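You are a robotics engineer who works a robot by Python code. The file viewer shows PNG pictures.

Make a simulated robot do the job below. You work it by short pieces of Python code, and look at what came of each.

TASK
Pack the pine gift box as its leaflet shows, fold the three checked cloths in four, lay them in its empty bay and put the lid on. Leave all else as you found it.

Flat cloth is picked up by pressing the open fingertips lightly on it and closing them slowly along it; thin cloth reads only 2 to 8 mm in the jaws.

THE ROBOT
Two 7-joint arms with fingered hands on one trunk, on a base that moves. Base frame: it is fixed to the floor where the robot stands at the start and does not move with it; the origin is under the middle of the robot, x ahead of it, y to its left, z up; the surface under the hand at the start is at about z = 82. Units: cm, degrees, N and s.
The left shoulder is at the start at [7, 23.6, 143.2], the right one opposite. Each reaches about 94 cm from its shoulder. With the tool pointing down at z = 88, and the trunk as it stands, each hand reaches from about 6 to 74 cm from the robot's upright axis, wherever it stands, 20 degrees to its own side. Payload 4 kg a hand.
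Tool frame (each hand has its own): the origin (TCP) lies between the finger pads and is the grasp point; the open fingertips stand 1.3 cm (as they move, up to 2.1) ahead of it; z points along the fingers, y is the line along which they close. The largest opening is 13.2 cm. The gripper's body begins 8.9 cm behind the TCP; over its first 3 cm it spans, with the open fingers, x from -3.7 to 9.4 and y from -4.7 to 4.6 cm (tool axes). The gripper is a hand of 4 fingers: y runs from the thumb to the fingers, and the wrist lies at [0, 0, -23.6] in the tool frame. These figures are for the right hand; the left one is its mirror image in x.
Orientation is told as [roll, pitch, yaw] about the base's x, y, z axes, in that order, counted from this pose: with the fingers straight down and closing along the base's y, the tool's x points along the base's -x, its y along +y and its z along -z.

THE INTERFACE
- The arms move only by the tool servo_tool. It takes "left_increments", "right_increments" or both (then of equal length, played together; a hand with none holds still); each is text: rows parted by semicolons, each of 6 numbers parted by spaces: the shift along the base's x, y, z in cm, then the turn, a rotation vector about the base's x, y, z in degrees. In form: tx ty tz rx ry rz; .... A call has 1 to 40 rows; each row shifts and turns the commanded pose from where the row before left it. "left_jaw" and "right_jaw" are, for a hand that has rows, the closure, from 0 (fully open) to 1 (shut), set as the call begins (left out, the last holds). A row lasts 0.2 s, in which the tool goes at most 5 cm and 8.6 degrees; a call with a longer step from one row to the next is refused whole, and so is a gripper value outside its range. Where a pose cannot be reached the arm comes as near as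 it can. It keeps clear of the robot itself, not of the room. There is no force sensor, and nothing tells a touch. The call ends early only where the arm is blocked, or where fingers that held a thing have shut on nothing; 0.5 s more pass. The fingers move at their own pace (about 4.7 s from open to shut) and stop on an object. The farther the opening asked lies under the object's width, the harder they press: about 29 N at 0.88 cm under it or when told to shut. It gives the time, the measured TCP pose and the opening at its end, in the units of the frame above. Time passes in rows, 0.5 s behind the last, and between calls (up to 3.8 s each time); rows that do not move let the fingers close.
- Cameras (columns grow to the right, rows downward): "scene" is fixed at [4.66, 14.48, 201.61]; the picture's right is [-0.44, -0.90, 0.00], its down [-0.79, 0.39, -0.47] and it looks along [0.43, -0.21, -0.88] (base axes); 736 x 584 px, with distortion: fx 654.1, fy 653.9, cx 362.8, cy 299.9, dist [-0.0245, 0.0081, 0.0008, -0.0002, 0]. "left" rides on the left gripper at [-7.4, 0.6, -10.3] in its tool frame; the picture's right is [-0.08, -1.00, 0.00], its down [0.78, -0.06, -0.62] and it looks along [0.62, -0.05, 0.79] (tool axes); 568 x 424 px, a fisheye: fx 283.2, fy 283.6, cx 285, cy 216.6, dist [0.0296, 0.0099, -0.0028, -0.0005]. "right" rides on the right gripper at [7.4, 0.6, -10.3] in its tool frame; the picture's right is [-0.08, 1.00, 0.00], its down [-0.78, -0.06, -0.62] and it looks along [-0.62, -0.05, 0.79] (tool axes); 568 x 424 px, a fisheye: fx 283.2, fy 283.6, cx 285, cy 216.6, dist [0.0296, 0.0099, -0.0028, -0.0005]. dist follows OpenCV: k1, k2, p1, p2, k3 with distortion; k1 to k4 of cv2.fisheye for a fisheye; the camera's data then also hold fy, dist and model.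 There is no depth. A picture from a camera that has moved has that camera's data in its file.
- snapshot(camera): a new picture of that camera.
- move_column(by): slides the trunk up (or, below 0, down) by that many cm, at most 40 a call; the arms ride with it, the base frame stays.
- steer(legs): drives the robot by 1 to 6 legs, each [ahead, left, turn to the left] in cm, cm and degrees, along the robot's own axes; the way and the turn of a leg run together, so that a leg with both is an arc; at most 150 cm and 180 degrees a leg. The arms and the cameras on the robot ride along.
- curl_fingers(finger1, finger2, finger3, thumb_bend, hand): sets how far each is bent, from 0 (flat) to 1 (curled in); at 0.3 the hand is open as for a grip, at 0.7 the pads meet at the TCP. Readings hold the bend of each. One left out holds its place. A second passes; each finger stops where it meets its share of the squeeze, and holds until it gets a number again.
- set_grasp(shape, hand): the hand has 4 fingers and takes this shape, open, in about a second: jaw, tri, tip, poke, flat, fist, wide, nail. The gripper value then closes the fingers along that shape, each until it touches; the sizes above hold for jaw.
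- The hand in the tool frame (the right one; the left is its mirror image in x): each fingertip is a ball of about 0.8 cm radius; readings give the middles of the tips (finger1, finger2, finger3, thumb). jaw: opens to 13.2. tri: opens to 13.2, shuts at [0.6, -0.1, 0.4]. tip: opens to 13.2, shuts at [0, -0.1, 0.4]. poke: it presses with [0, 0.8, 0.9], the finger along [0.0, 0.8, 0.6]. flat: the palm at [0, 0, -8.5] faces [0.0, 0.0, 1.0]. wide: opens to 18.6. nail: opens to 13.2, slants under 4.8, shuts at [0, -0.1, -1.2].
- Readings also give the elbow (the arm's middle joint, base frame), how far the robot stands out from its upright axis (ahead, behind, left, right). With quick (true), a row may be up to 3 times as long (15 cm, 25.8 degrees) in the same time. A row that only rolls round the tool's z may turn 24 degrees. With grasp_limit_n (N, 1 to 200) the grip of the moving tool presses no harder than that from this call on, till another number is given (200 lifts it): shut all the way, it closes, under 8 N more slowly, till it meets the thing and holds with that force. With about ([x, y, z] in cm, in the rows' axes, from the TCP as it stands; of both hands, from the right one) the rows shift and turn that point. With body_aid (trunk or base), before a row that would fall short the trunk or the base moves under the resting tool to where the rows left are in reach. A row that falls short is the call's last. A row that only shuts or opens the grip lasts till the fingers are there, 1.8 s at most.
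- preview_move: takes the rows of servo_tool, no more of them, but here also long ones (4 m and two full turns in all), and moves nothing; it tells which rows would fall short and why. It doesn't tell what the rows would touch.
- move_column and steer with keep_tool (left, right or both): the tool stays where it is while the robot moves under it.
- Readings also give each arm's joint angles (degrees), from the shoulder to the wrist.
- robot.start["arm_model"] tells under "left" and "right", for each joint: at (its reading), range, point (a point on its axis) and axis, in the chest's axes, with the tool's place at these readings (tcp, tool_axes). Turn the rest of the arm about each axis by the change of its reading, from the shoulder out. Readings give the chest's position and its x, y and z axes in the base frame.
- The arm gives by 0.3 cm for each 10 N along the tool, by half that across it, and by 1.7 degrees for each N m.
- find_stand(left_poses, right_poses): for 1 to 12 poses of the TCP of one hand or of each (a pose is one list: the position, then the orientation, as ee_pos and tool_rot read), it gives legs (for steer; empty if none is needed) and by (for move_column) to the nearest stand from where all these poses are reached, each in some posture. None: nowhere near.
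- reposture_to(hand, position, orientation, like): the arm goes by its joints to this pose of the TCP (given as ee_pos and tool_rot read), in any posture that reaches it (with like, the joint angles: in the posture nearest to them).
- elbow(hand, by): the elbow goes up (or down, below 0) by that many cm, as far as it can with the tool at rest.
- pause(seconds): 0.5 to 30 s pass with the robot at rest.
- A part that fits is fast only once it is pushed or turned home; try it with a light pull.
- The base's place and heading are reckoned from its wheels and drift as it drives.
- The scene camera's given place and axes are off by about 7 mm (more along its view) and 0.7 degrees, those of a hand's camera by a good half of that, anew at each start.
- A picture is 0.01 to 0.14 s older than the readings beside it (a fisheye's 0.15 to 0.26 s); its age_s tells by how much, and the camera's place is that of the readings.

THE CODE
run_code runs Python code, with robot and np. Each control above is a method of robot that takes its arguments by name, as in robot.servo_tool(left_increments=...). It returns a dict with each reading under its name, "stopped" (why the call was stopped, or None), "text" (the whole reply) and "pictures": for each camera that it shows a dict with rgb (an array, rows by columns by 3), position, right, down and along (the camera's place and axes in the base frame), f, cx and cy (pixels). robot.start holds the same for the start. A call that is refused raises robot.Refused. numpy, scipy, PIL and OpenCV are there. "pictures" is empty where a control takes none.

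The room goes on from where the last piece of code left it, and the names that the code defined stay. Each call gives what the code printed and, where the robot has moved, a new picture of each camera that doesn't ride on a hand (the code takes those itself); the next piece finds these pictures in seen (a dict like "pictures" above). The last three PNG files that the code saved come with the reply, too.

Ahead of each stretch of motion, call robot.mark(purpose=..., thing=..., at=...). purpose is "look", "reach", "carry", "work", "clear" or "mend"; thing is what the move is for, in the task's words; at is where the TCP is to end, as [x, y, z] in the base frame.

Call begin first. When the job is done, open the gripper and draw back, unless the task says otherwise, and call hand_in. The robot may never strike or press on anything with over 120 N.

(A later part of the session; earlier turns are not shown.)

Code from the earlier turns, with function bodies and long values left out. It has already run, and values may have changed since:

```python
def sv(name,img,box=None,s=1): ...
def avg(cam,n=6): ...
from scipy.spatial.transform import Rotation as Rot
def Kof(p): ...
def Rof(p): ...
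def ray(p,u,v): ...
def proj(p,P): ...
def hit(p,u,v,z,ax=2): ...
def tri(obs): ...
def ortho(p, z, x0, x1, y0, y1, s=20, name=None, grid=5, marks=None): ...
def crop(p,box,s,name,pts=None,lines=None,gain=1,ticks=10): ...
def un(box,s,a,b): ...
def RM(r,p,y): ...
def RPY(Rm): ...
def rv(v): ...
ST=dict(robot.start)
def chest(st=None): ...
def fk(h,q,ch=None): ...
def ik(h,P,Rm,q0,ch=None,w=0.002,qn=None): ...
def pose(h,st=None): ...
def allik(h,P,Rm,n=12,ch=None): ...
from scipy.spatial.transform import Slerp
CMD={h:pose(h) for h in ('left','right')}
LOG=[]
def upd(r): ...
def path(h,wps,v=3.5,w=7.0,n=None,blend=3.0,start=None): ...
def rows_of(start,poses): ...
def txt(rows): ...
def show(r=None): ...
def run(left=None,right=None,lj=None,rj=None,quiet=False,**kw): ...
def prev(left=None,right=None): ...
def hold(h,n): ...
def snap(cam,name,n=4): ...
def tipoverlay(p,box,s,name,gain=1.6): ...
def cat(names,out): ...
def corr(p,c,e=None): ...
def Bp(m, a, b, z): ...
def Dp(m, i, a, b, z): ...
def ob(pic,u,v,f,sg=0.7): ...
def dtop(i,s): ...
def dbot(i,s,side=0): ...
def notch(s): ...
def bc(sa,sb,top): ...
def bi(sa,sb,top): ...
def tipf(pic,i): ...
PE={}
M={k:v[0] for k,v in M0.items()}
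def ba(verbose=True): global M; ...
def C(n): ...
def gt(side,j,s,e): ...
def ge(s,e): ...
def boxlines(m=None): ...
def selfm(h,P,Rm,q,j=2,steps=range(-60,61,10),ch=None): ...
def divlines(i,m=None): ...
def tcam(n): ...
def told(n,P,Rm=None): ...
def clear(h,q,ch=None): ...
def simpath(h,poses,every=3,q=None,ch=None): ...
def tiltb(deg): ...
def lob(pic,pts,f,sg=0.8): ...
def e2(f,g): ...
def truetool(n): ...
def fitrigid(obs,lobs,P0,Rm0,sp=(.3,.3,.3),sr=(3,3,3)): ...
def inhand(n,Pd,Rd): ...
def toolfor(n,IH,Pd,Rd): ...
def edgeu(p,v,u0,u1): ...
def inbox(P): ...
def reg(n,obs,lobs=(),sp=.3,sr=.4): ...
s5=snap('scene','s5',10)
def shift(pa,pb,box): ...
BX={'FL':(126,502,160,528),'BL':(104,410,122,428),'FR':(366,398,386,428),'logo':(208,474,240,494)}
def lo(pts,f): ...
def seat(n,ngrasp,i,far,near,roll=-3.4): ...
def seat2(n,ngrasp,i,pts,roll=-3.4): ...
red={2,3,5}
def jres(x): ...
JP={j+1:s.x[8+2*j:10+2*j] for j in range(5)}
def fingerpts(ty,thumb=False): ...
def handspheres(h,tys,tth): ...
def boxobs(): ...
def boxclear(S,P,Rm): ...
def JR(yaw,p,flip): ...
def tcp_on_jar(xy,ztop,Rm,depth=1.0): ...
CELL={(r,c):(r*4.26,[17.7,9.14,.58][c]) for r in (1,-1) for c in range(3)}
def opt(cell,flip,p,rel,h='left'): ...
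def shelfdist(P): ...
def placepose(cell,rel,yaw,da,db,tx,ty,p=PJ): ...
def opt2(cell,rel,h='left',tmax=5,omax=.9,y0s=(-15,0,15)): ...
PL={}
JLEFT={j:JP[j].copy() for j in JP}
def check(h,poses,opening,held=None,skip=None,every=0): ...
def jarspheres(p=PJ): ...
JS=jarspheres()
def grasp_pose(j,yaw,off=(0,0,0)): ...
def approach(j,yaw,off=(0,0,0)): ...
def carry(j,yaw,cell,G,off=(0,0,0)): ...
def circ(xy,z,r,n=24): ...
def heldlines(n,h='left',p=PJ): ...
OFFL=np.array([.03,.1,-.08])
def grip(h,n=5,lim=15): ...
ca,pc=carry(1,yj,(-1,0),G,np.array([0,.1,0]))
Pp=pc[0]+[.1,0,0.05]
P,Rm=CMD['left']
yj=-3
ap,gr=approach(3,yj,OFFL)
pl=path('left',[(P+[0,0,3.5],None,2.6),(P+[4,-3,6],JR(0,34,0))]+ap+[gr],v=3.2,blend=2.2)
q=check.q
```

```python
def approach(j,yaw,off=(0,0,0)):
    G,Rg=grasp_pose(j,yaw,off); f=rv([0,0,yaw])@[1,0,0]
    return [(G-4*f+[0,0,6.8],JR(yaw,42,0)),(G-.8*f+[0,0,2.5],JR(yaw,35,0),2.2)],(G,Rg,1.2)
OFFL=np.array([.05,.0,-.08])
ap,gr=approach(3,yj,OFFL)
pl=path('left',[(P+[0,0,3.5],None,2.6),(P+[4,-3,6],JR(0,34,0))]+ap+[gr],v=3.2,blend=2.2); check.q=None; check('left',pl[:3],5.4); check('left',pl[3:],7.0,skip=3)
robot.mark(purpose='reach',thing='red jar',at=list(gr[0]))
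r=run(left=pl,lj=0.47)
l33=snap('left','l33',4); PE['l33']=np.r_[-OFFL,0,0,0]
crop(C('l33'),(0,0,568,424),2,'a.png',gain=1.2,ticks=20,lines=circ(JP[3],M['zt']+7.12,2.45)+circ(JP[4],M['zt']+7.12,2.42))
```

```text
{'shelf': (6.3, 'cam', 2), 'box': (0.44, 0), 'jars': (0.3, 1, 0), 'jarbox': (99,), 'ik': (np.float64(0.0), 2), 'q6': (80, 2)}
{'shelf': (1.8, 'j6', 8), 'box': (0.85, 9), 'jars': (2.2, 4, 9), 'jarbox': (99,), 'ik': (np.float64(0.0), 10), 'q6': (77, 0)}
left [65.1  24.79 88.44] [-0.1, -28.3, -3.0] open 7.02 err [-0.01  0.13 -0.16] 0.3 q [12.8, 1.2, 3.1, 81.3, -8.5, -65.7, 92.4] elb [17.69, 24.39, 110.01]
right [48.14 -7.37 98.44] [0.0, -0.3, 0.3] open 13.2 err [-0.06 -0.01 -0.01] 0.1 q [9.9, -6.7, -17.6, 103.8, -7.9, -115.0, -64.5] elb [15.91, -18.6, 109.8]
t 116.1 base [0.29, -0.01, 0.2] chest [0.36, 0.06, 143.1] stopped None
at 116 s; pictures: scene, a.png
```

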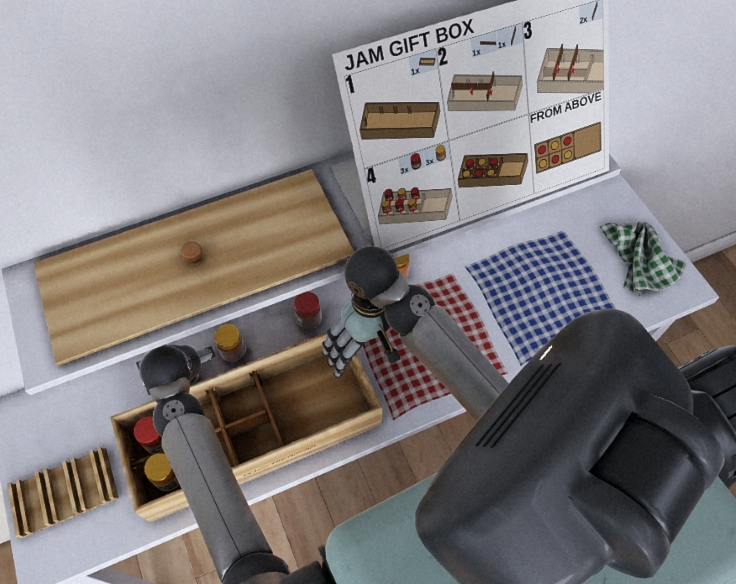

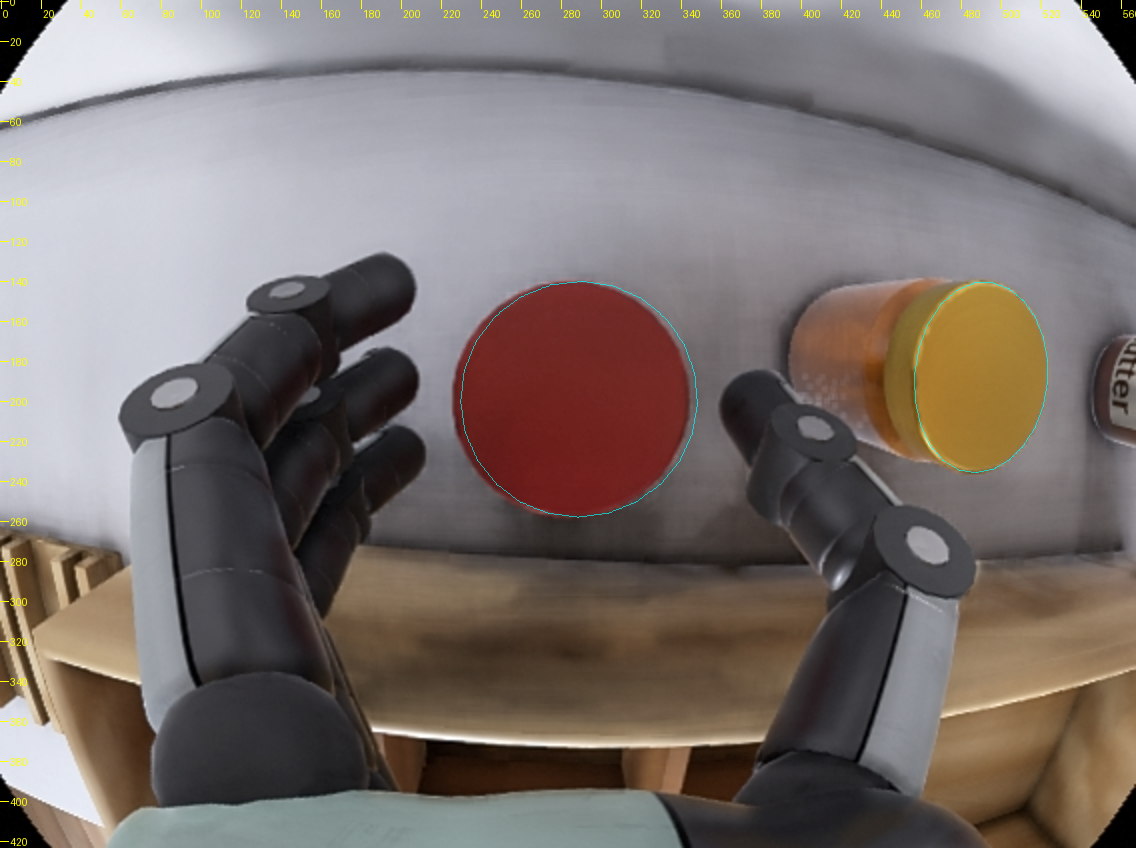

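```python
PL[(-1,1)]=(.6,opt2((-1,1),.6,'left',tmax=3,omax=.55)); PL[(-1,2)]=(.6,opt2((-1,2),.6,'right',tmax=3,omax=.55))
def dojar(h,j,yj,cell,G,off):
    ca,pc=carry(j,yj,cell,G,off)
    p1=path(h,ca[:2]+[(ca[1][0]*.55+ca[2][0]*.45,Slerp([0,1],Rot.from_matrix([ca[1][1],ca[2][1]]))(.3).as_matrix())],v=3,blend=2.5); p2=path(h,ca[2:]+[(pc[0]+[0,0,2],pc[1],2),(pc[0],pc[1],1)],start=p1[-1],v=3,blend=2.5)
    check.q=None; check(h,p1+p2,4.9,held=JS,skip=j)
    if not grip(h): return False
    robot.mark(purpose='carry',thing=('red' if j in red else 'yellow')+' jar',at=list(pc[0]))
    r=run(**{h:p1},quiet=True)
    if r['stopped'] or not 3.4<ST[h+'_opening']<4.9: show(); return False
    r=run(**{h:p2})
    if r['stopped'] or np.linalg.norm(pose(h)[0]-pc[0])>.5: return False
    robot.mark(purpose='clear',thing=('red' if j in red else 'yellow')+' jar',at=list(pc[0]+[0,0,5]))
    run(**{h:hold(h,3),h[0]+'j':0.6},quiet=True); JLEFT[j]=pc[0][:2]+[.2,0]; return True
print(dojar('left',3,yj,(-1,1),gr[0],np.array([.05,.05,0])))
l34=snap('left','l34',4); PE['l34']=PE['l25'].copy()
crop(C('l34'),(0,0,568,424),2,'a.png',gain=1.3,ticks=20,lines=circ(Bp(M,*CELL[(-1,1)],0),M['zt']+M['ft']+7.12,2.45)+boxlines())
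```

```text
(-1, 1) left 0.6 [ 0.36  0.33 -0.33  2.21  2.  ] clear 0.3 0.28
(-1, 2) right 0.6 [ 0.08  0.29 -0.31  2.36  1.85] clear 0.27 0.27
{'shelf': (1.1, 'cam', 7), 'box': (0.3, 20), 'jars': (1.2, 1, 20), 'jarbox': (0.62, 6), 'ik': (np.float64(0.0), 20), 'q6': (84, 14)}
grip 3.96 [[-2.27, 2.05, 0.51], [0.07, 3.09, 0.54], [2.28, 2.57, 0.52], [-0.01, -3.17, 0.26]]
left [45.85 25.84 90.02] [1.9, -25.9, -3.7] open 3.87 err [-0.13  0.14 -0.16] 0.4 q [-17.3, 1.9, 5.5, 116.1, -16.0, -72.3, 99.2] elb [-0.4, 25.02, 109.0]
right [48.15 -7.35 98.41] [0.0, -0.3, 0.3] open 13.2 err [-0.05  0.01 -0.04] 0.1 q [10.0, -6.7, -17.6, 103.5, -7.9, -115.0, -64.5] elb [15.9, -18.51, 109.81]
t 124.4 base [0.29, -0.01, 0.2] chest [0.28, 0.1, 143.08] stopped None
True
at 127 s; pictures: scene, a.png
```

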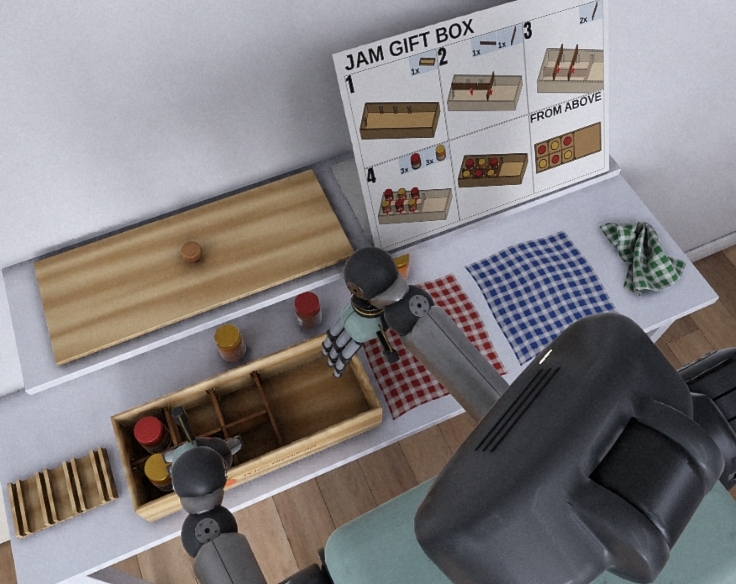

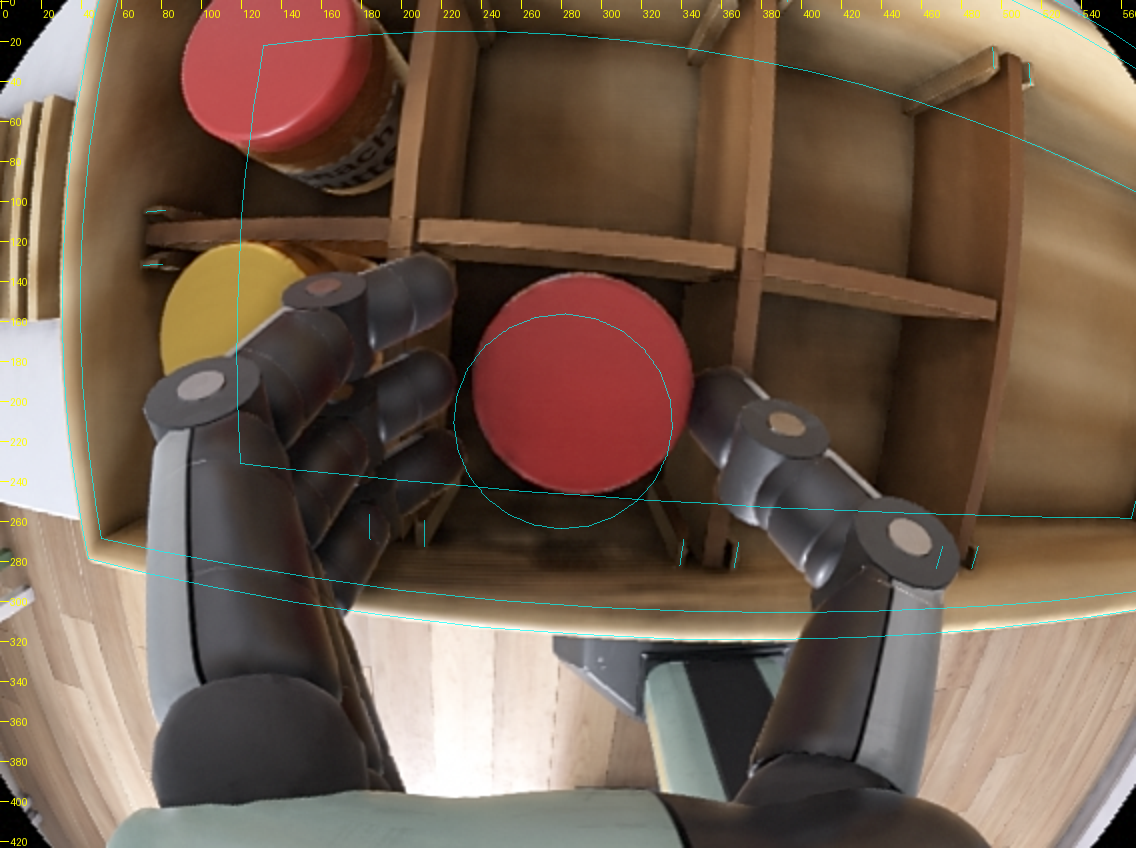

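```python
P,Rm=CMD['left']; OFFL=np.array([.05,.0,0])
ap,gr=approach(4,yj,OFFL)
pl=path('left',[(P+[0,0,3.5],None,2.6),(P+[4,-3,6],JR(-3,34,0))]+ap+[gr],v=3.2,blend=2.2); check.q=None; check('left',pl[:3],5.4); check('left',pl[3:],7.0,skip=4)
print([(round(qq[4]),float(clear('left',qq)[0])) for qq in selfm('left',gr[0],gr[1],check.q)])
robot.mark(purpose='reach',thing='yellow jar',at=list(gr[0]))
r=run(left=pl,lj=0.47)
l35=snap('left','l35',4); PE['l35']=np.r_[-OFFL,0,0,0]
crop(C('l35'),(0,0,568,424),2,'a.png',gain=1.2,ticks=20,lines=circ(JP[5],M['zt']+7.12,2.45)+circ(JP[4],M['zt']+7.12,2.42))
```

```text
{'shelf': (7.2, 'cam', 2), 'box': (0.54, 0), 'jars': (0.1, 3, 0), 'jarbox': (99,), 'ik': (np.float64(0.0), 2), 'q6': (76, 2)}
{'shelf': (1.2, 'j6', 8), 'box': (1.93, 4), 'jars': (2.9, 3, 0), 'jarbox': (99,), 'ik': (np.float64(0.0), 11), 'q6': (74, 0)}
[(-39, -1.3), (-36, -0.2), (-32, 0.9), (-27, 2.0), (-21, 2.0), (-14, 2.0), (-7, 2.0), (8, 2.0), (16, 2.0), (22, 2.0), (28, 1.9), (33, 1.9), (36, 1.9)]
left [65.89 14.47 88.52] [-0.5, -28.1, -2.6] open 7.06 err [-0.06  0.08 -0.16] 0.5 q [16.1, 1.2, -14.6, 78.1, 0.3, -65.6, 101.9] elb [19.5, 23.5, 110.6]
right [48.17 -7.38 98.44] [0.1, -0.3, 0.3] open 13.2 err [-0.03 -0.02 -0.01] 0.1 q [9.9, -6.7, -17.6, 103.8, -7.9, -115.0, -64.5] elb [15.9, -18.6, 109.69]
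t 130.0 base [0.29, -0.01, 0.2] chest [0.39, 0.03, 143.08] stopped None
at 130 s; pictures: scene, a.png
```

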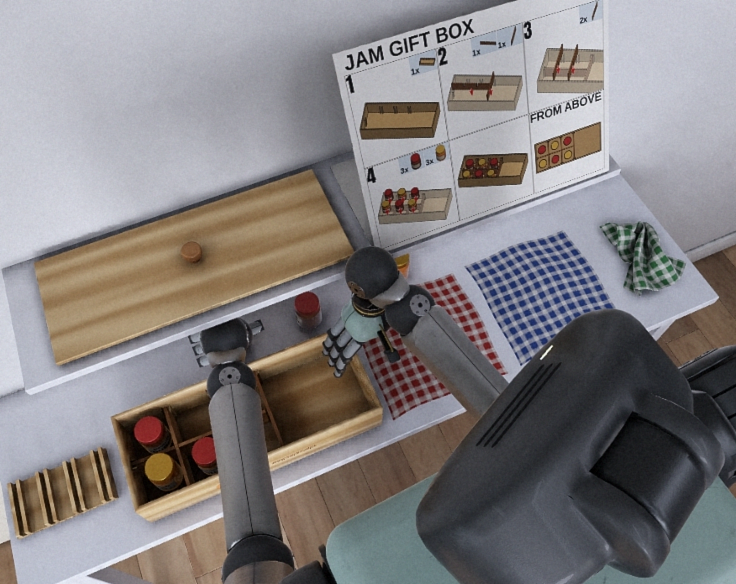

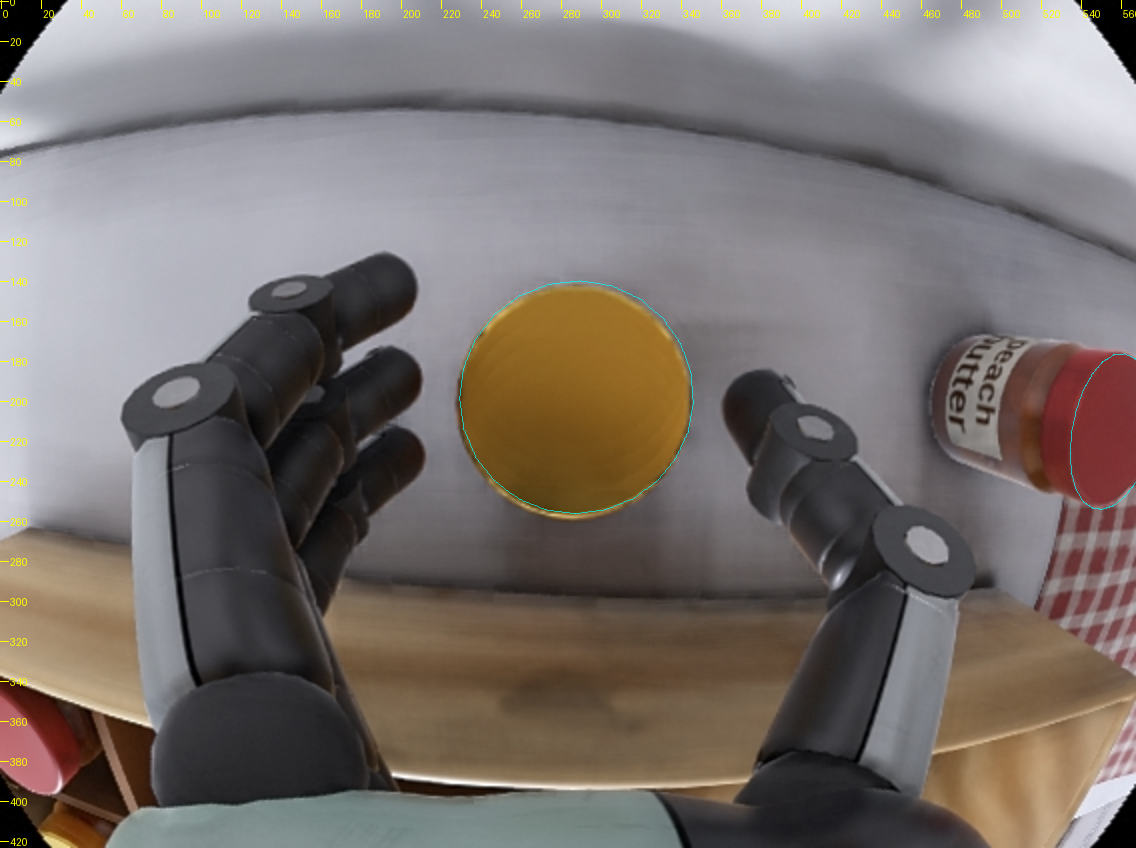

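```python
def carry(j,yaw,cell,G,off=(0,0,0),back=3.6):
    f=rv([0,0,yaw])@[1,0,0]; P,Rm=placepose(cell,PL[cell][0],*PL[cell][1]); P=P+off
    return [(G-.6*f+[0,0,1.2],JR(yaw,33,0),1.3),(G-back*.6*f+[0,0,4.5],JR(yaw,42,0),2.5),(G-back*f+[0,0,9.8],JR(yaw,42,0),2.5),(np.r_[P[:2],98.5],Rm),(np.r_[P[:2],95.5],Rm,2)],(P,Rm,1.5)
def jarpaths(h,j,yj,cell,G,off,back=3.6):
    ca,pc=carry(j,yj,cell,G,off,back)
    mid=(ca[2][0]*.6+ca[3][0]*.4,Slerp([0,1],Rot.from_matrix([ca[2][1],ca[3][1]]))(.25).as_matrix())
    p1=path(h,ca[:3]+[mid],v=3,blend=2.5); p2=path(h,ca[3:]+[(pc[0]+[0,0,2],pc[1],2),(pc[0],pc[1],1)],start=p1[-1],v=3,blend=2.5)
    check.q=None; check(h,p1+p2,4.9,held=JS,skip=j); return p1,p2,pc
def dojar(h,j,p1,p2,pc):
    if not grip(h): return False
    robot.mark(purpose='carry',thing=('red' if j in red else 'yellow')+' jar',at=list(pc[0]))
    r=run(**{h:p1},quiet=True)
    if r['stopped'] or not 3.4<ST[h+'_opening']<4.9: show(); return False
    r=run(**{h:p2})
    if r['stopped'] or np.linalg.norm(pose(h)[0]-pc[0])>.5: return False
    robot.mark(purpose='clear',thing=('red' if j in red else 'yellow')+' jar',at=list(pc[0]+[0,0,5]))
    run(**{h:hold(h,3),h[0]+'j':0.6},quiet=True); JLEFT[j]=pc[0][:2]+[.2,0]; return True
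p1,p2,pc=jarpaths('left',4,yj,(1,1),gr[0],np.array([-.2,.1,.1]),back=4.5)
q=simpath('left',p1,every=1)
```

```text
{'shelf': (1.2, 'cam', 7), 'box': (0.39, 20), 'jars': (1.0, 2, 20), 'jarbox': (0.74, 8), 'ik': (np.float64(0.0), 20), 'q6': (86, 14)}
0 [65.85 14.39 88.87] [ 16.   2. -15.  78.   1. -65. 102.] e0.0 (np.float64(1.9), 'j6') elb [ 20.  24. 111.]
1 [65.47 14.41 89.57] [ 14.   3. -16.  81.   2. -64. 102.] e0.0 (np.float64(1.7), 'j6') elb [ 18.  24. 110.]
2 [64.65 14.45 90.95] [ 11.   4. -18.  87.   4. -61. 102.] e0.0 (np.float64(2.0), 'j6') elb [ 16.  25. 110.]
3 [63.64 14.51 92.81] [  7.   6. -20.  93.   6. -60. 102.] e0.0 (np.float64(2.7), 'j6') elb [ 14.  26. 109.]
4 [62.71 14.56 94.87] [  6.   8. -21.  98.   8. -61. 102.] e0.0 (np.float64(3.2), 'j6') elb [ 13.  27. 109.]
5 [61.88 14.79 96.83] [  5.   9. -21. 102.   9. -64. 102.] e0.0 (np.float64(2.8), 'fl') elb [ 13.  28. 109.]
6 [60.81 15.8  98.05] [  3.   9. -19. 106.   8. -67. 102.] e0.0 (np.float64(1.7), 'cam') elb [ 12.  28. 109.]
7 [59.61 17.39 98.49] [  2.   9. -17. 109.   7. -70. 101.] e0.0 (np.float64(1.2), 'cam') elb [ 11.  28. 109.]
8 [58.78 18.63 98.49] [  1.   8. -14. 110.   6. -71. 101.] e0.0 (np.float64(1.2), 'cam') elb [ 10.  28. 109.]
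9 [58.5  19.04 98.49] [  0.   8. -13. 110.   6. -72. 101.] e0.0 (np.float64(1.2), 'cam') elb [ 10.  28. 109.]
worst (np.float64(1.2), 'cam', 7)
at 130 s; pictures: none, as the robot has not moved
```

```python
print(dojar('left',4,p1,p2,pc))
l36=snap('left','l36',4); PE['l36']=PE['l25'].copy()
crop(C('l36'),(0,0,568,424),2,'a.png',gain=1.3,ticks=20,lines=circ(Bp(M,*CELL[(1,1)],0),M['zt']+M['ft']+7.12,2.45)+boxlines())
# right hand: red jar 5 to the far right cell
q0=np.array(ST['right_joint angles'])
for cell in ((1,2),(-1,2)):
    P,Rm=placepose(cell,PL[cell][0],*PL[cell][1]); print(cell,P,RPY(Rm))
    for z in (P[2],98.5):
        q,e=ik('right',np.r_[P[:2],z],Rm,q0); print(np.round(q),e,fk('right',q)[2][3])
```

```text
grip 3.96 [[-2.26, 2.17, 0.51], [-0.01, 2.95, 0.56], [2.34, 2.46, 0.56], [0.05, -3.14, 0.26]]
left [54.01 25.87 89.96] [-1.6, -25.5, 13.5] open 3.96 err [-0.07  0.19 -0.22] 0.1 q [-3.5, 5.3, -4.8, 103.8, 6.8, -74.9, 102.3] elb [7.91, 26.51, 108.4]
right [48.18 -7.35 98.44] [0.0, -0.3, 0.3] open 13.2 err [-0.02  0.01 -0.01] 0.1 q [10.0, -6.7, -17.6, 103.7, -7.9, -115.0, -64.5] elb [15.9, -18.49, 109.8]
t 138.0 base [0.29, -0.01, 0.2] chest [0.34, 0.07, 143.07] stopped None
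True
(1, 2) [53.84 17.1  90.08] [ -1.07 -25.34  14.71]
[ 26. -11. -58.  67.   9. -73. -53.] 0.0011133158343014972 [ 23.06 -14.19 113.61]
[ 28. -10. -56.  79.   2. -86. -49.] 0.0008946179713779273 [ 24.52 -14.82 114.26]
(-1, 2) [45.39 17.11 90.18] [  2.5  -25.99  -4.36]
[ 25.  -7. -76.  78.  19. -84. -30.] 0.0013683523993077021 [ 22.37 -16.46 112.62]
[ 29.  -6. -72.  89.   8. -96. -22.] 0.0012751539614352149 [ 24.34 -16.91 113.59]
at 140 s; pictures: scene, a.png
```

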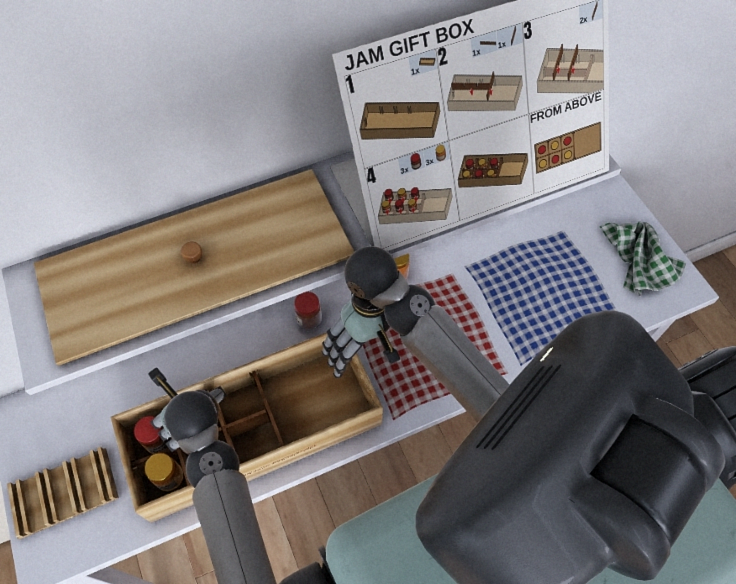

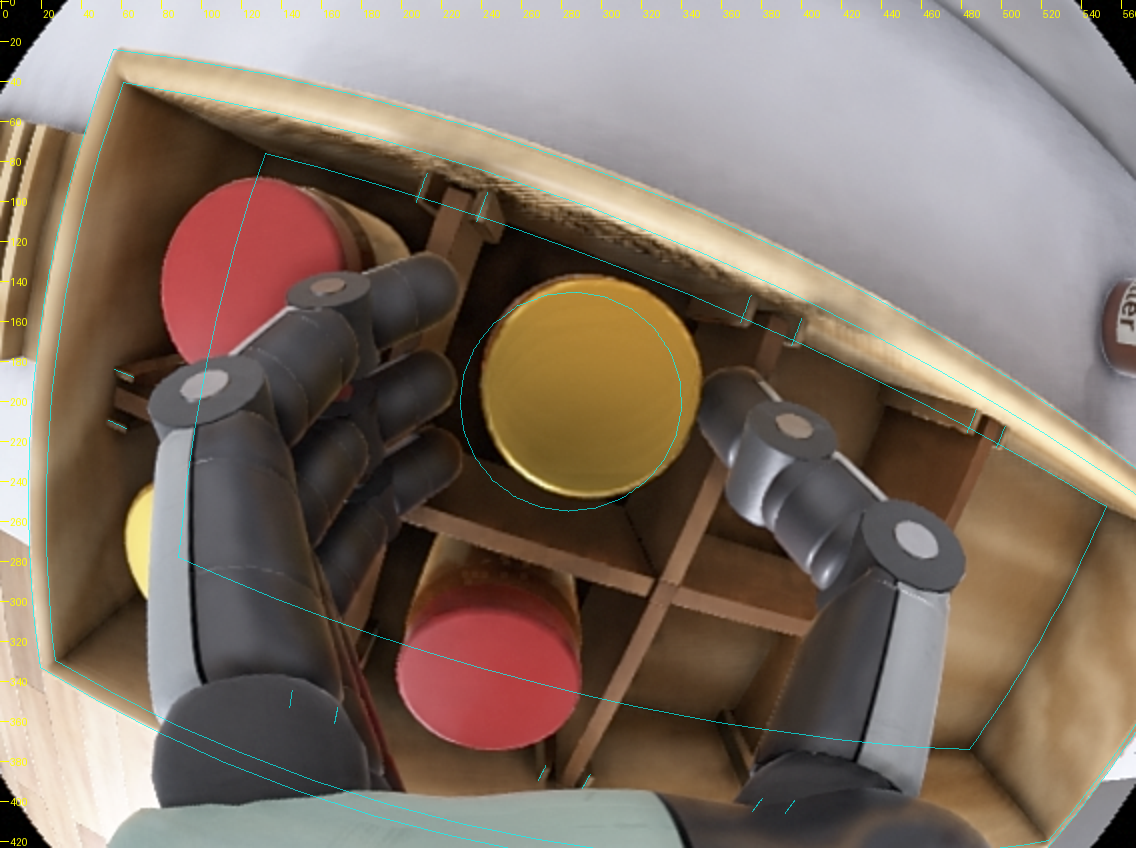

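```python
P,Rm=CMD['left']
pl=path('left',[(P+[0,0,4],None,2.6),([47,33,98],JR(0,22,0)),([42,38,100],JR(-3,18,0))],v=3,blend=2.5)
ap,gr=approach(5,-3)
pr=path('right',ap,v=2.2,w=5); check.q=None; check('right',pr+path('right',[gr],start=pr[-1]),8,skip=5)
print([(round(qq[4]),float(clear('right',qq)[0])) for qq in selfm('right',gr[0],gr[1],check.q)]); check.q=None; check('left',pl,5.3); prev(left=pl+[pl[-1]]*(len(pr)-len(pl)),right=pr+[pr[-1]]*(len(pl)-len(pr)))
robot.mark(purpose='reach',thing='red jar',at=list(gr[0]))
r=run(left=pl,right=pr,rj=0.44)
r1=snap('right','r1',6)
crop(C('r1'),(0,0,568,424),2.5,'a.png',gain=1.3,ticks=20,lines=circ(JP[5],M['zt']+7.12,2.45)+circ(JP[6],M['zt']+7.12,2.42)+boxlines())
```

```text
{'shelf': (0.5, 'fl', 0), 'box': (2.31, 8), 'jars': (12.8, 6, 17), 'jarbox': (99,), 'ik': (np.float64(0.0), 19), 'q6': (114, 0)}
[(-36, -3.7), (-40, -3.8), (-43, -3.8), (-45, -3.8), (-47, -3.8), (-47, -3.8), (-47, -3.8), (-46, -3.8), (-43, -3.3), (-39, -2.4), (-34, -1.6), (-28, -0.6), (-21, 0.4), (-13, 1.5), (3, 1.9), (11, 1.9), (19, 1.9), (27, 1.9), (33, 1.9), (39, 1.9), (43, 1.9), (44, 1.9)]
{'shelf': (3.7, 'cam', 5), 'box': (0.63, 0), 'jars': (0.1, 4, 0), 'jarbox': (99,), 'ik': (np.float64(0.0), 10), 'q6': (104, 10)}
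every row is in reach
left fingertips at the last pose, as now bent (base frame): [[44.5, 41.4, 100.0], [42.3, 41.6, 99.3], [40.1, 41.6, 98.6], [41.8, 34.3, 99.5]]
right fingertips at the last pose, as now bent (base frame): [[63.3, 5.1, 89.5], [65.2, 5.0, 90.8], [67.0, 4.9, 92.1], [64.3, -9.8, 90.9]]
left [41.93 38.12 99.8 ] [-0.4, -18.2, -2.8] open 5.28 err [-0.07  0.12 -0.2 ] 0.4 q [-5.1, -6.0, 24.6, 126.1, 23.9, -104.1, 39.1] elb [6.69, 21.2, 108.31]
right [64.53 -2.35 91.2 ] [0.1, -35.1, -2.8] open 7.37 err [-0.07 -0.05  0.02] 0.3 q [29.1, 10.5, -53.3, 78.8, -1.0, -68.0, -32.7] elb [25.51, -27.3, 113.82]
t 144.2 base [0.29, -0.01, 0.2] chest [0.35, 0.06, 143.07] stopped None
at 144 s; pictures: scene, a.png
```

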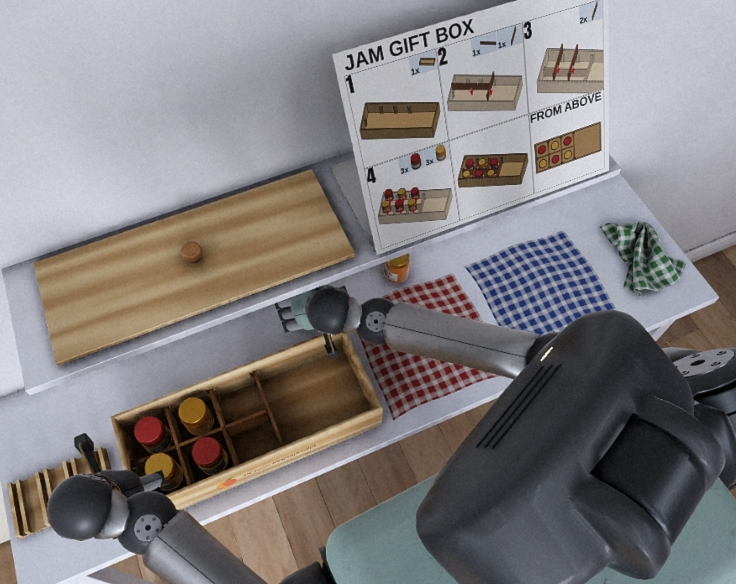

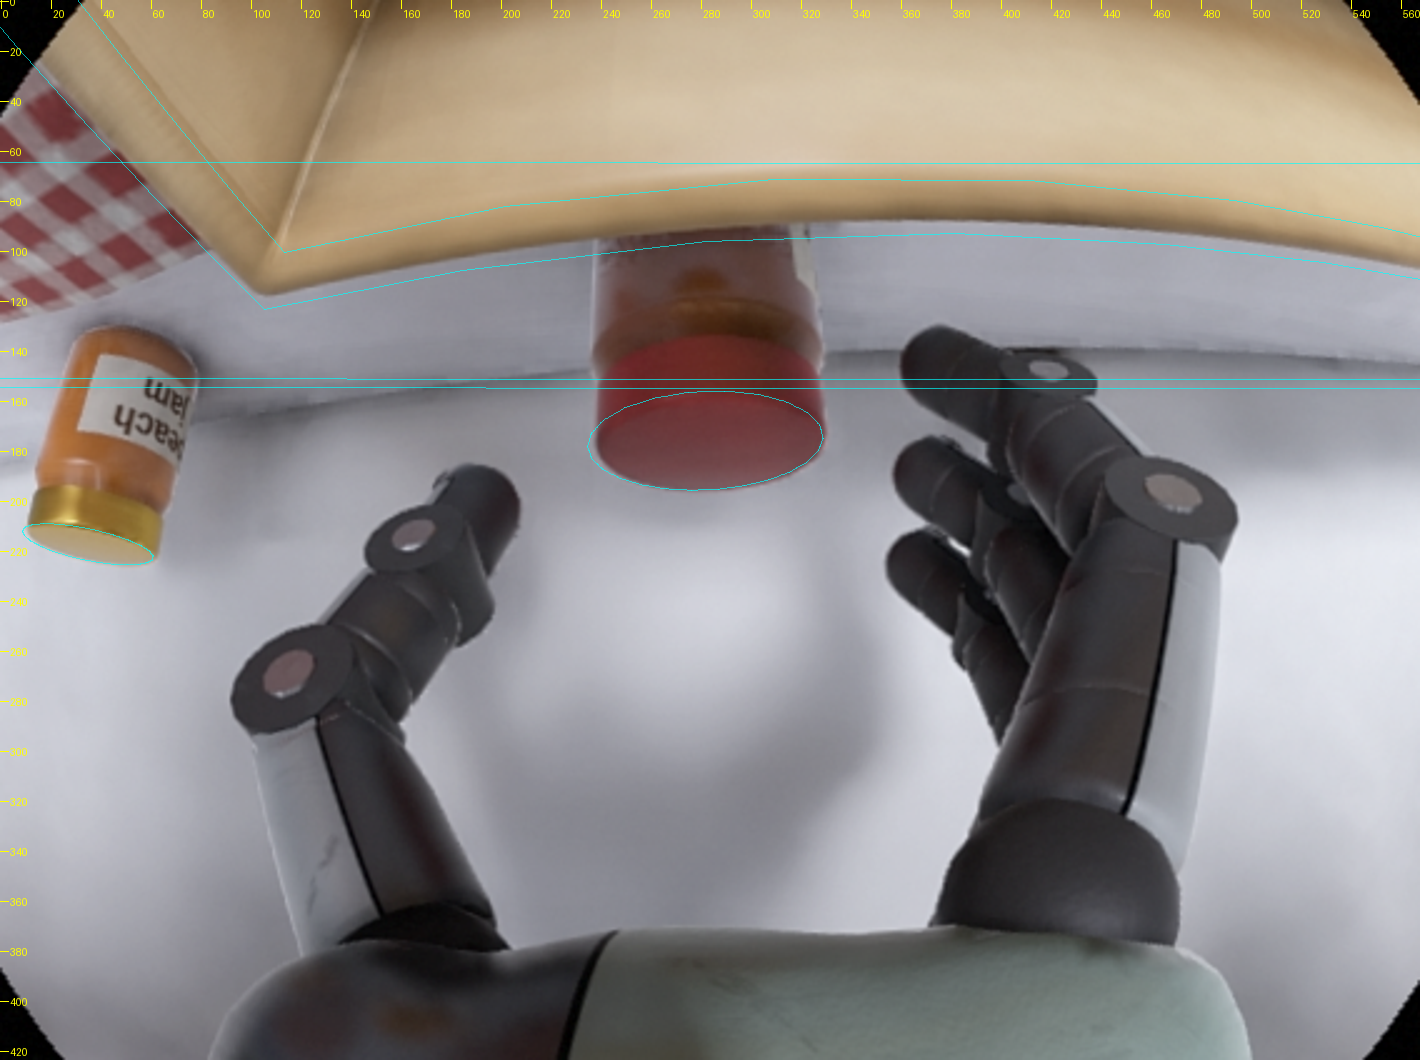

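```python
OFFR=np.array([0.05,.1,-.05]); G=gr[0]+OFFR
r=run(right=path('right',[(G,gr[1])],v=1.3,w=3,blend=2),rj=0.5)
print(clear('right',np.array(ST['right_joint angles'])))
r2=snap('right','r2',4)
crop(C('r2'),(100,60,460,300),3.5,'a.png',gain=1.3,ticks=20,lines=circ(JP[5],M['zt']+7.12,2.45))
p1,p2,pc=jarpaths('right',5,-3,(1,2),G,np.array([-.2,.25,.15]),back=4.5)
q=simpath('right',p1,every=2); q=simpath('right',p2,every=2,q=q); prev(right=p1+p2)
```

```text
left [41.94 38.14 99.79] [-0.4, -18.2, -2.8] open 5.28 err [-0.06  0.14 -0.21] 0.4 q [-5.1, -6.0, 24.6, 126.1, 23.9, -104.0, 39.1] elb [6.69, 21.2, 108.31]
right [65.35 -2.27 88.75] [0.0, -28.1, -2.8] open 6.51 err [-0.09 -0.03  0.12] 0.2 q [29.5, 4.6, -44.6, 69.5, -8.5, -67.9, -34.9] elb [26.1, -24.09, 113.91]
t 145.5 base [0.29, -0.01, 0.2] chest [0.37, 0.09, 143.07] stopped None
(np.float64(1.7), 'j6')
{'shelf': (1.8, 'j6', 1), 'box': (0.42, 22), 'jars': (1.3, 4, 22), 'jarbox': (0.71, 9), 'ik': (np.float64(0.0), 22), 'q6': (85, 15)}
0 [65.35 -2.24 88.83] [ 30.   5. -46.  69.  -8. -67. -35.] e0.0 (np.float64(2.0), 'j6') elb [ 26. -24. 114.]
2 [64.13 -2.17 90.94] [ 29.  10. -55.  78.   1. -67. -32.] e0.0 (np.float64(1.8), 'j6') elb [ 26. -27. 114.]
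4 [62.18 -2.07 94.9 ] [ 32.  17. -65.  89.  10. -72. -30.] e0.0 (np.float64(2.7), 'j6') elb [ 26. -31. 115.]
6 [60.55 -0.6  98.04] [ 32.  16. -65.  95.   9. -78. -31.] e0.0 (np.float64(1.9), 'fl') elb [ 26. -31. 115.]
8 [58.74  3.85 98.45] [ 33.  11. -66.  93.   8. -81. -32.] e0.0 (np.float64(2.6), 'fl') elb [ 27. -28. 115.]
10 [58.03  5.74 98.46] [ 33.   9. -66.  92.   7. -82. -32.] e0.0 (np.float64(3.0), 'fl') elb [ 27. -26. 115.]
worst (np.float64(1.8), 'j6', 1)
0 [57.82  6.27 98.46] [ 32.   8. -66.  92.   7. -82. -33.] e0.0 (np.float64(3.1), 'fl') elb [ 27. -26. 114.]
2 [56.23 10.49 98.48] [ 30.   1. -61.  88.   2. -84. -37.] e0.0 (np.float64(3.0), 'hb-1.5-2.3') elb [ 26. -22. 114.]
4 [54.28 15.67 98.26] [ 29.  -7. -57.  82.  -2. -85. -42.] e0.0 (np.float64(3.1), 'hb-1.5-2.3') elb [ 25. -17. 114.]
6 [53.64 17.35 95.54] [ 28. -10. -57.  76.  -3. -82. -43.] e0.0 (np.float64(4.7), 'fl') elb [ 25. -15. 114.]
8 [53.64 17.35 92.1 ] [ 28. -10. -59.  71.  -2. -77. -42.] e0.0 (np.float64(6.1), 'j6') elb [ 24. -15. 114.]
10 [53.64 17.35 90.42] [ 28. -10. -60.  68.  -1. -74. -42.] e0.0 (np.float64(6.5), 'j6') elb [ 24. -15. 114.]
11 [53.64 17.35 90.23] [ 28. -10. -60.  68.  -1. -74. -42.] e0.0 (np.float64(6.6), 'j6') elb [ 24. -15. 114.]
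worst (np.float64(2.9), 'hb-1.5-2.3', 3)
every row is in reach
right fingertips at the last pose, as now bent (base frame): [[50.7, 20.8, 88.8], [52.7, 21.3, 89.8], [54.7, 21.9, 90.8], [54.7, 13.3, 90.0]]
at 146 s; pictures: scene, a.png
```

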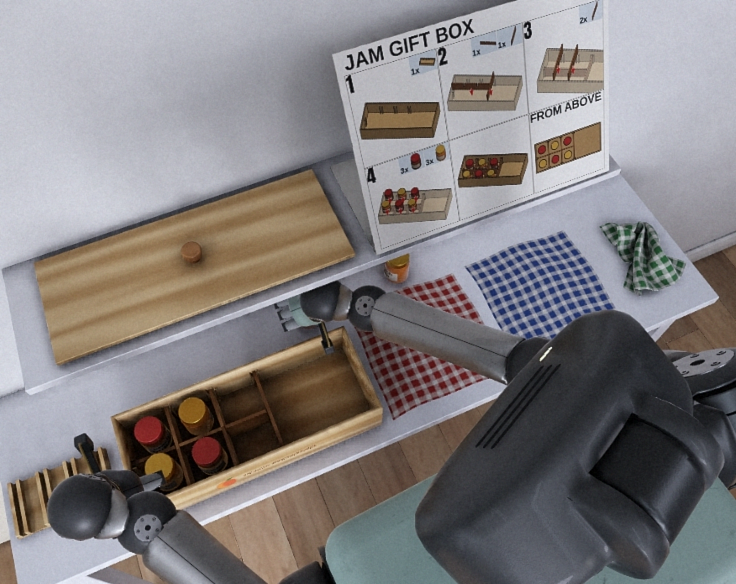

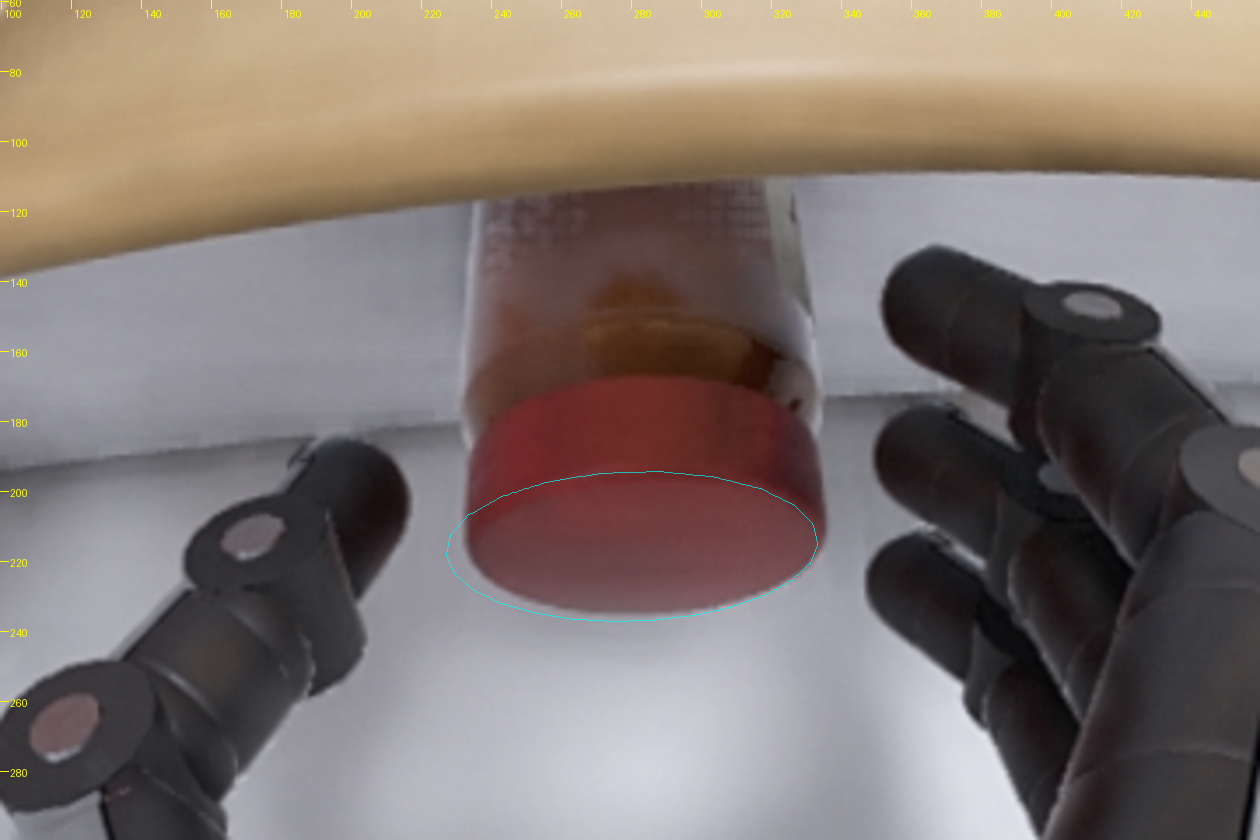

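```python
G=G+[.35,.12,-.15]
r=run(right=[(G,gr[1])]*5,rj=1.0,grasp_limit_n=15,quiet=True); print(ST['right_opening'],ST['right_fingertips'])
p1,p2,pc=jarpaths('right',5,-3,(1,2),G,np.array([-.2,.25,.15]),back=4.8)
if 3.4<ST['right_opening']<4.9:
    robot.mark(purpose='carry',thing='red jar',at=list(pc[0]))
    r=run(right=p1,quiet=True)
    if not r['stopped']: r=run(right=path('right',[(np.r_[pc[0][:2],98.5],pc[1]),(np.r_[pc[0][:2],97],pc[1],1.5)],v=3,blend=2.5))
r3=snap('right','r3',4); PE['r3']=np.zeros(6)
crop(C('r3'),(0,0,568,424),2.5,'a.png',gain=1.3,ticks=20,lines=heldlines('r3')+boxlines())
```

```text
4.31 [[2.3, 2.74, 0.48], [0.0, 3.02, 0.5], [-2.3, 2.28, 0.55], [0.03, -3.42, 0.41]]
{'shelf': (1.8, 'j6', 2), 'box': (0.42, 22), 'jars': (1.3, 4, 22), 'jarbox': (0.62, 9), 'ik': (np.float64(0.0), 22), 'q6': (85, 15)}
!! clock: 151.2
left_ee_pos: [41.93, 38.1, 99.81]
left_tool_rot: [-0.4, -18.2, -2.8]
left_opening: 5.28
left_shape: jaw
left_bend: [0.54, 0.54, 0.54, 0.54]
left_fingertips: [[-2.34, 3.37, 0.54], [0.0, 3.5, 0.47], [2.26, 3.38, 0.41], [-0.07, -3.69, 0.43]]
left_joint angles: [-5.1, -6.0, 24.5, 126.1, 23.8, -104.0, 39.2]
left_elbow: [6.69, 21.2, 108.31]
right_ee_pos: [54.25, 15.44, 98.37]
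right_tool_rot: [-1.3, -27.2, 12.8]
right_opening: 0.97
right_shape: jaw
right_bend: [0.67, 0.65, 0.71, 0.66]
right_fingertips: [[2.28, 1.23, 0.48], [0.0, 1.5, 0.63], [-2.29, 0.75, 0.4], [-0.05, -1.61, 0.43]]
right_joint angles: [28.6, -6.6, -56.8, 83.2, -3.2, -85.8, -41.1]
right_elbow: [24.89, -16.89, 113.9]
right joints allow a turn about the tool's z of: [60.0, -260.0]
trunk travel left (down, up): [-91.0, 3.0]
robot x, y, heading: [0.29, -0.01, 0.2]
stands out: [57.0, 29.0, 45.0, 30.0]
chest position: [0.33, 0.09, 143.07]
chest axes: [[1.0, 0.0014, -0.0024], [-0.0014, 1.0, -0.0007], [0.0024, 0.0007, 1.0]]
stopped in row 6 (right hand): the held thing left the tool; the commanded pose is now the measured one
left [41.93 38.1  99.81] [-0.4, -18.2, -2.8] open 5.28 err [-0.07  0.1  -0.19] 0.4 q [-5.1, -6.0, 24.5, 126.1, 23.8, -104.0, 39.2] elb [6.69, 21.2, 108.31]
right [54.25 15.44 98.37] [-1.3, -27.2, 12.8] open 0.97 err [0. 0. 0.] 0.0 q [28.6, -6.6, -56.8, 83.2, -3.2, -85.8, -41.1] elb [24.89, -16.89, 113.9]
t 151.2 base [0.29, -0.01, 0.2] chest [0.33, 0.09, 143.07] stopped stopped in row 6 (right hand): the held thing left the tool; the commanded pose is now the measured one
at 152 s; pictures: scene, a.png
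```

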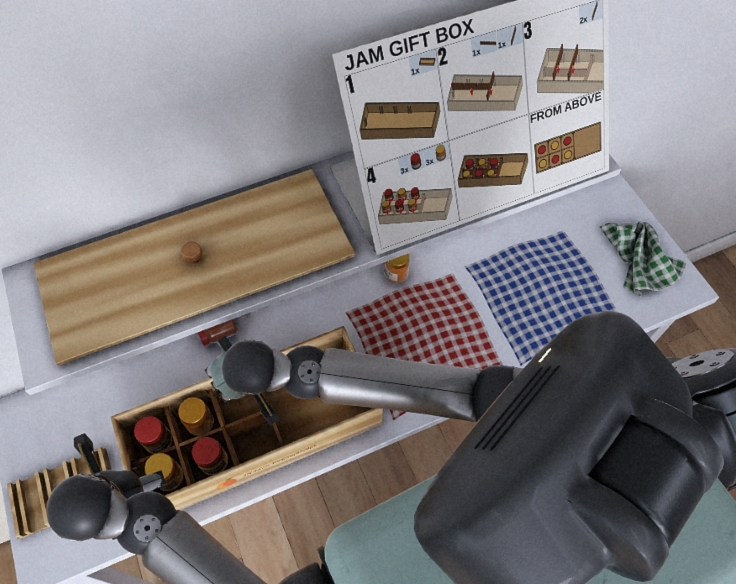

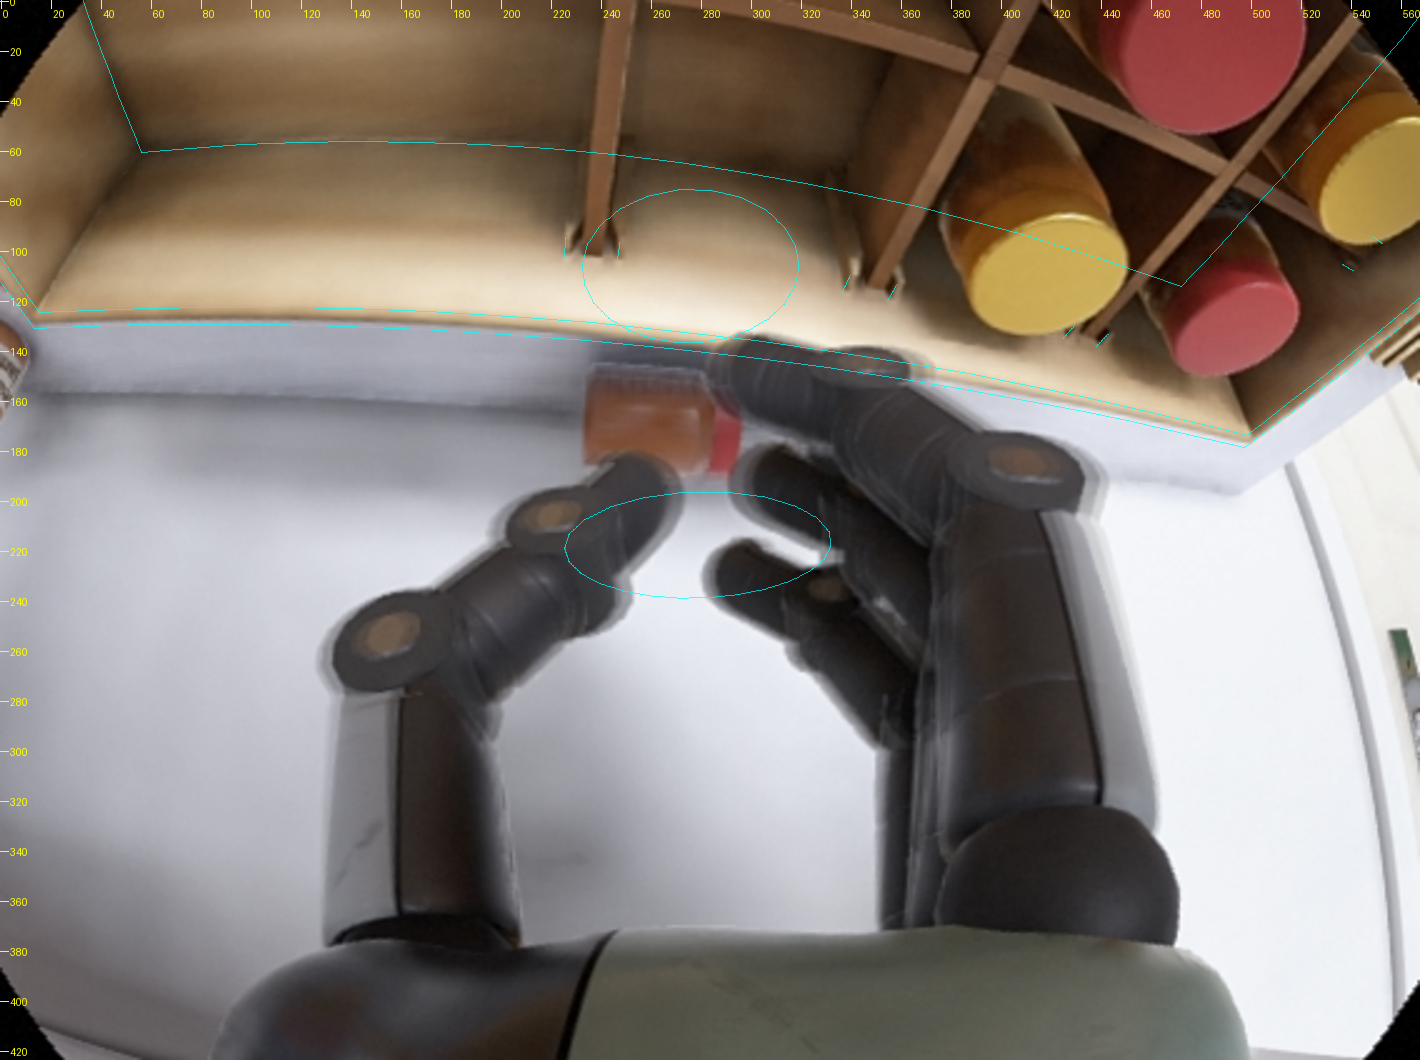

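```python
print(LOG[-2]); 
r4=snap('right','r4',6); s7=snap('scene','s7',10); PE['r4']=np.zeros(6)
crop(C('r4'),(160,100,400,260),5.5,'a.png',gain=1.4)
crop(C('s7'),(160,270,360,420),7,'b.png',gain=1.4)
for k,b in {'FR':BX['FR'],'BL':BX['BL']}.items(): print(k,shift(s5,s7,b))
print(ST['clock'])
```

```text
clock: 149.6
left_ee_pos: [41.94, 38.11, 99.79]
left_tool_rot: [-0.4, -18.2, -2.8]
left_opening: 5.28
left_shape: jaw
left_bend: [0.54, 0.54, 0.54, 0.54]
left_fingertips: [[-2.34, 3.37, 0.54], [0.0, 3.5, 0.47], [2.26, 3.38, 0.41], [-0.07, -3.69, 0.43]]
left_joint angles: [-5.1, -6.0, 24.6, 126.1, 23.9, -104.0, 39.0]
left_elbow: [6.69, 21.2, 108.31]
right_ee_pos: [58.09, 5.73, 98.66]
right_tool_rot: [-1.1, -38.3, 2.1]
right_opening: 3.5
right_shape: jaw
right_bend: [0.61, 0.56, 0.68, 0.58]
right_fingertips: [[2.3, 2.32, 0.51], [-0.08, 3.0, 0.67], [-2.31, 1.27, 0.39], [0.07, -3.0, 0.31]]
right_joint angles: [33.3, 9.6, -67.2, 93.1, 7.2, -82.1, -31.2]
right_elbow: [27.09, -26.52, 114.69]
right joints allow a turn about the tool's z of: [130.0, -280.0]
trunk travel left (down, up): [-91.1, 2.9]
robot x, y, heading: [0.29, -0.01, 0.2]
stands out: [61.0, 29.0, 45.0, 34.0]
chest position: [0.36, 0.06, 143.07]
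chest axes: [[1.0, 0.0013, -0.0026], [-0.0013, 1.0, -0.0005], [0.0026, 0.0005, 1.0]]
FR (array([-8.  ,  3.25]), 0.85)
BL (array([ 0.25, -0.12]), 0.97)
151.2
at 152 s; pictures: a.png, b.png
```

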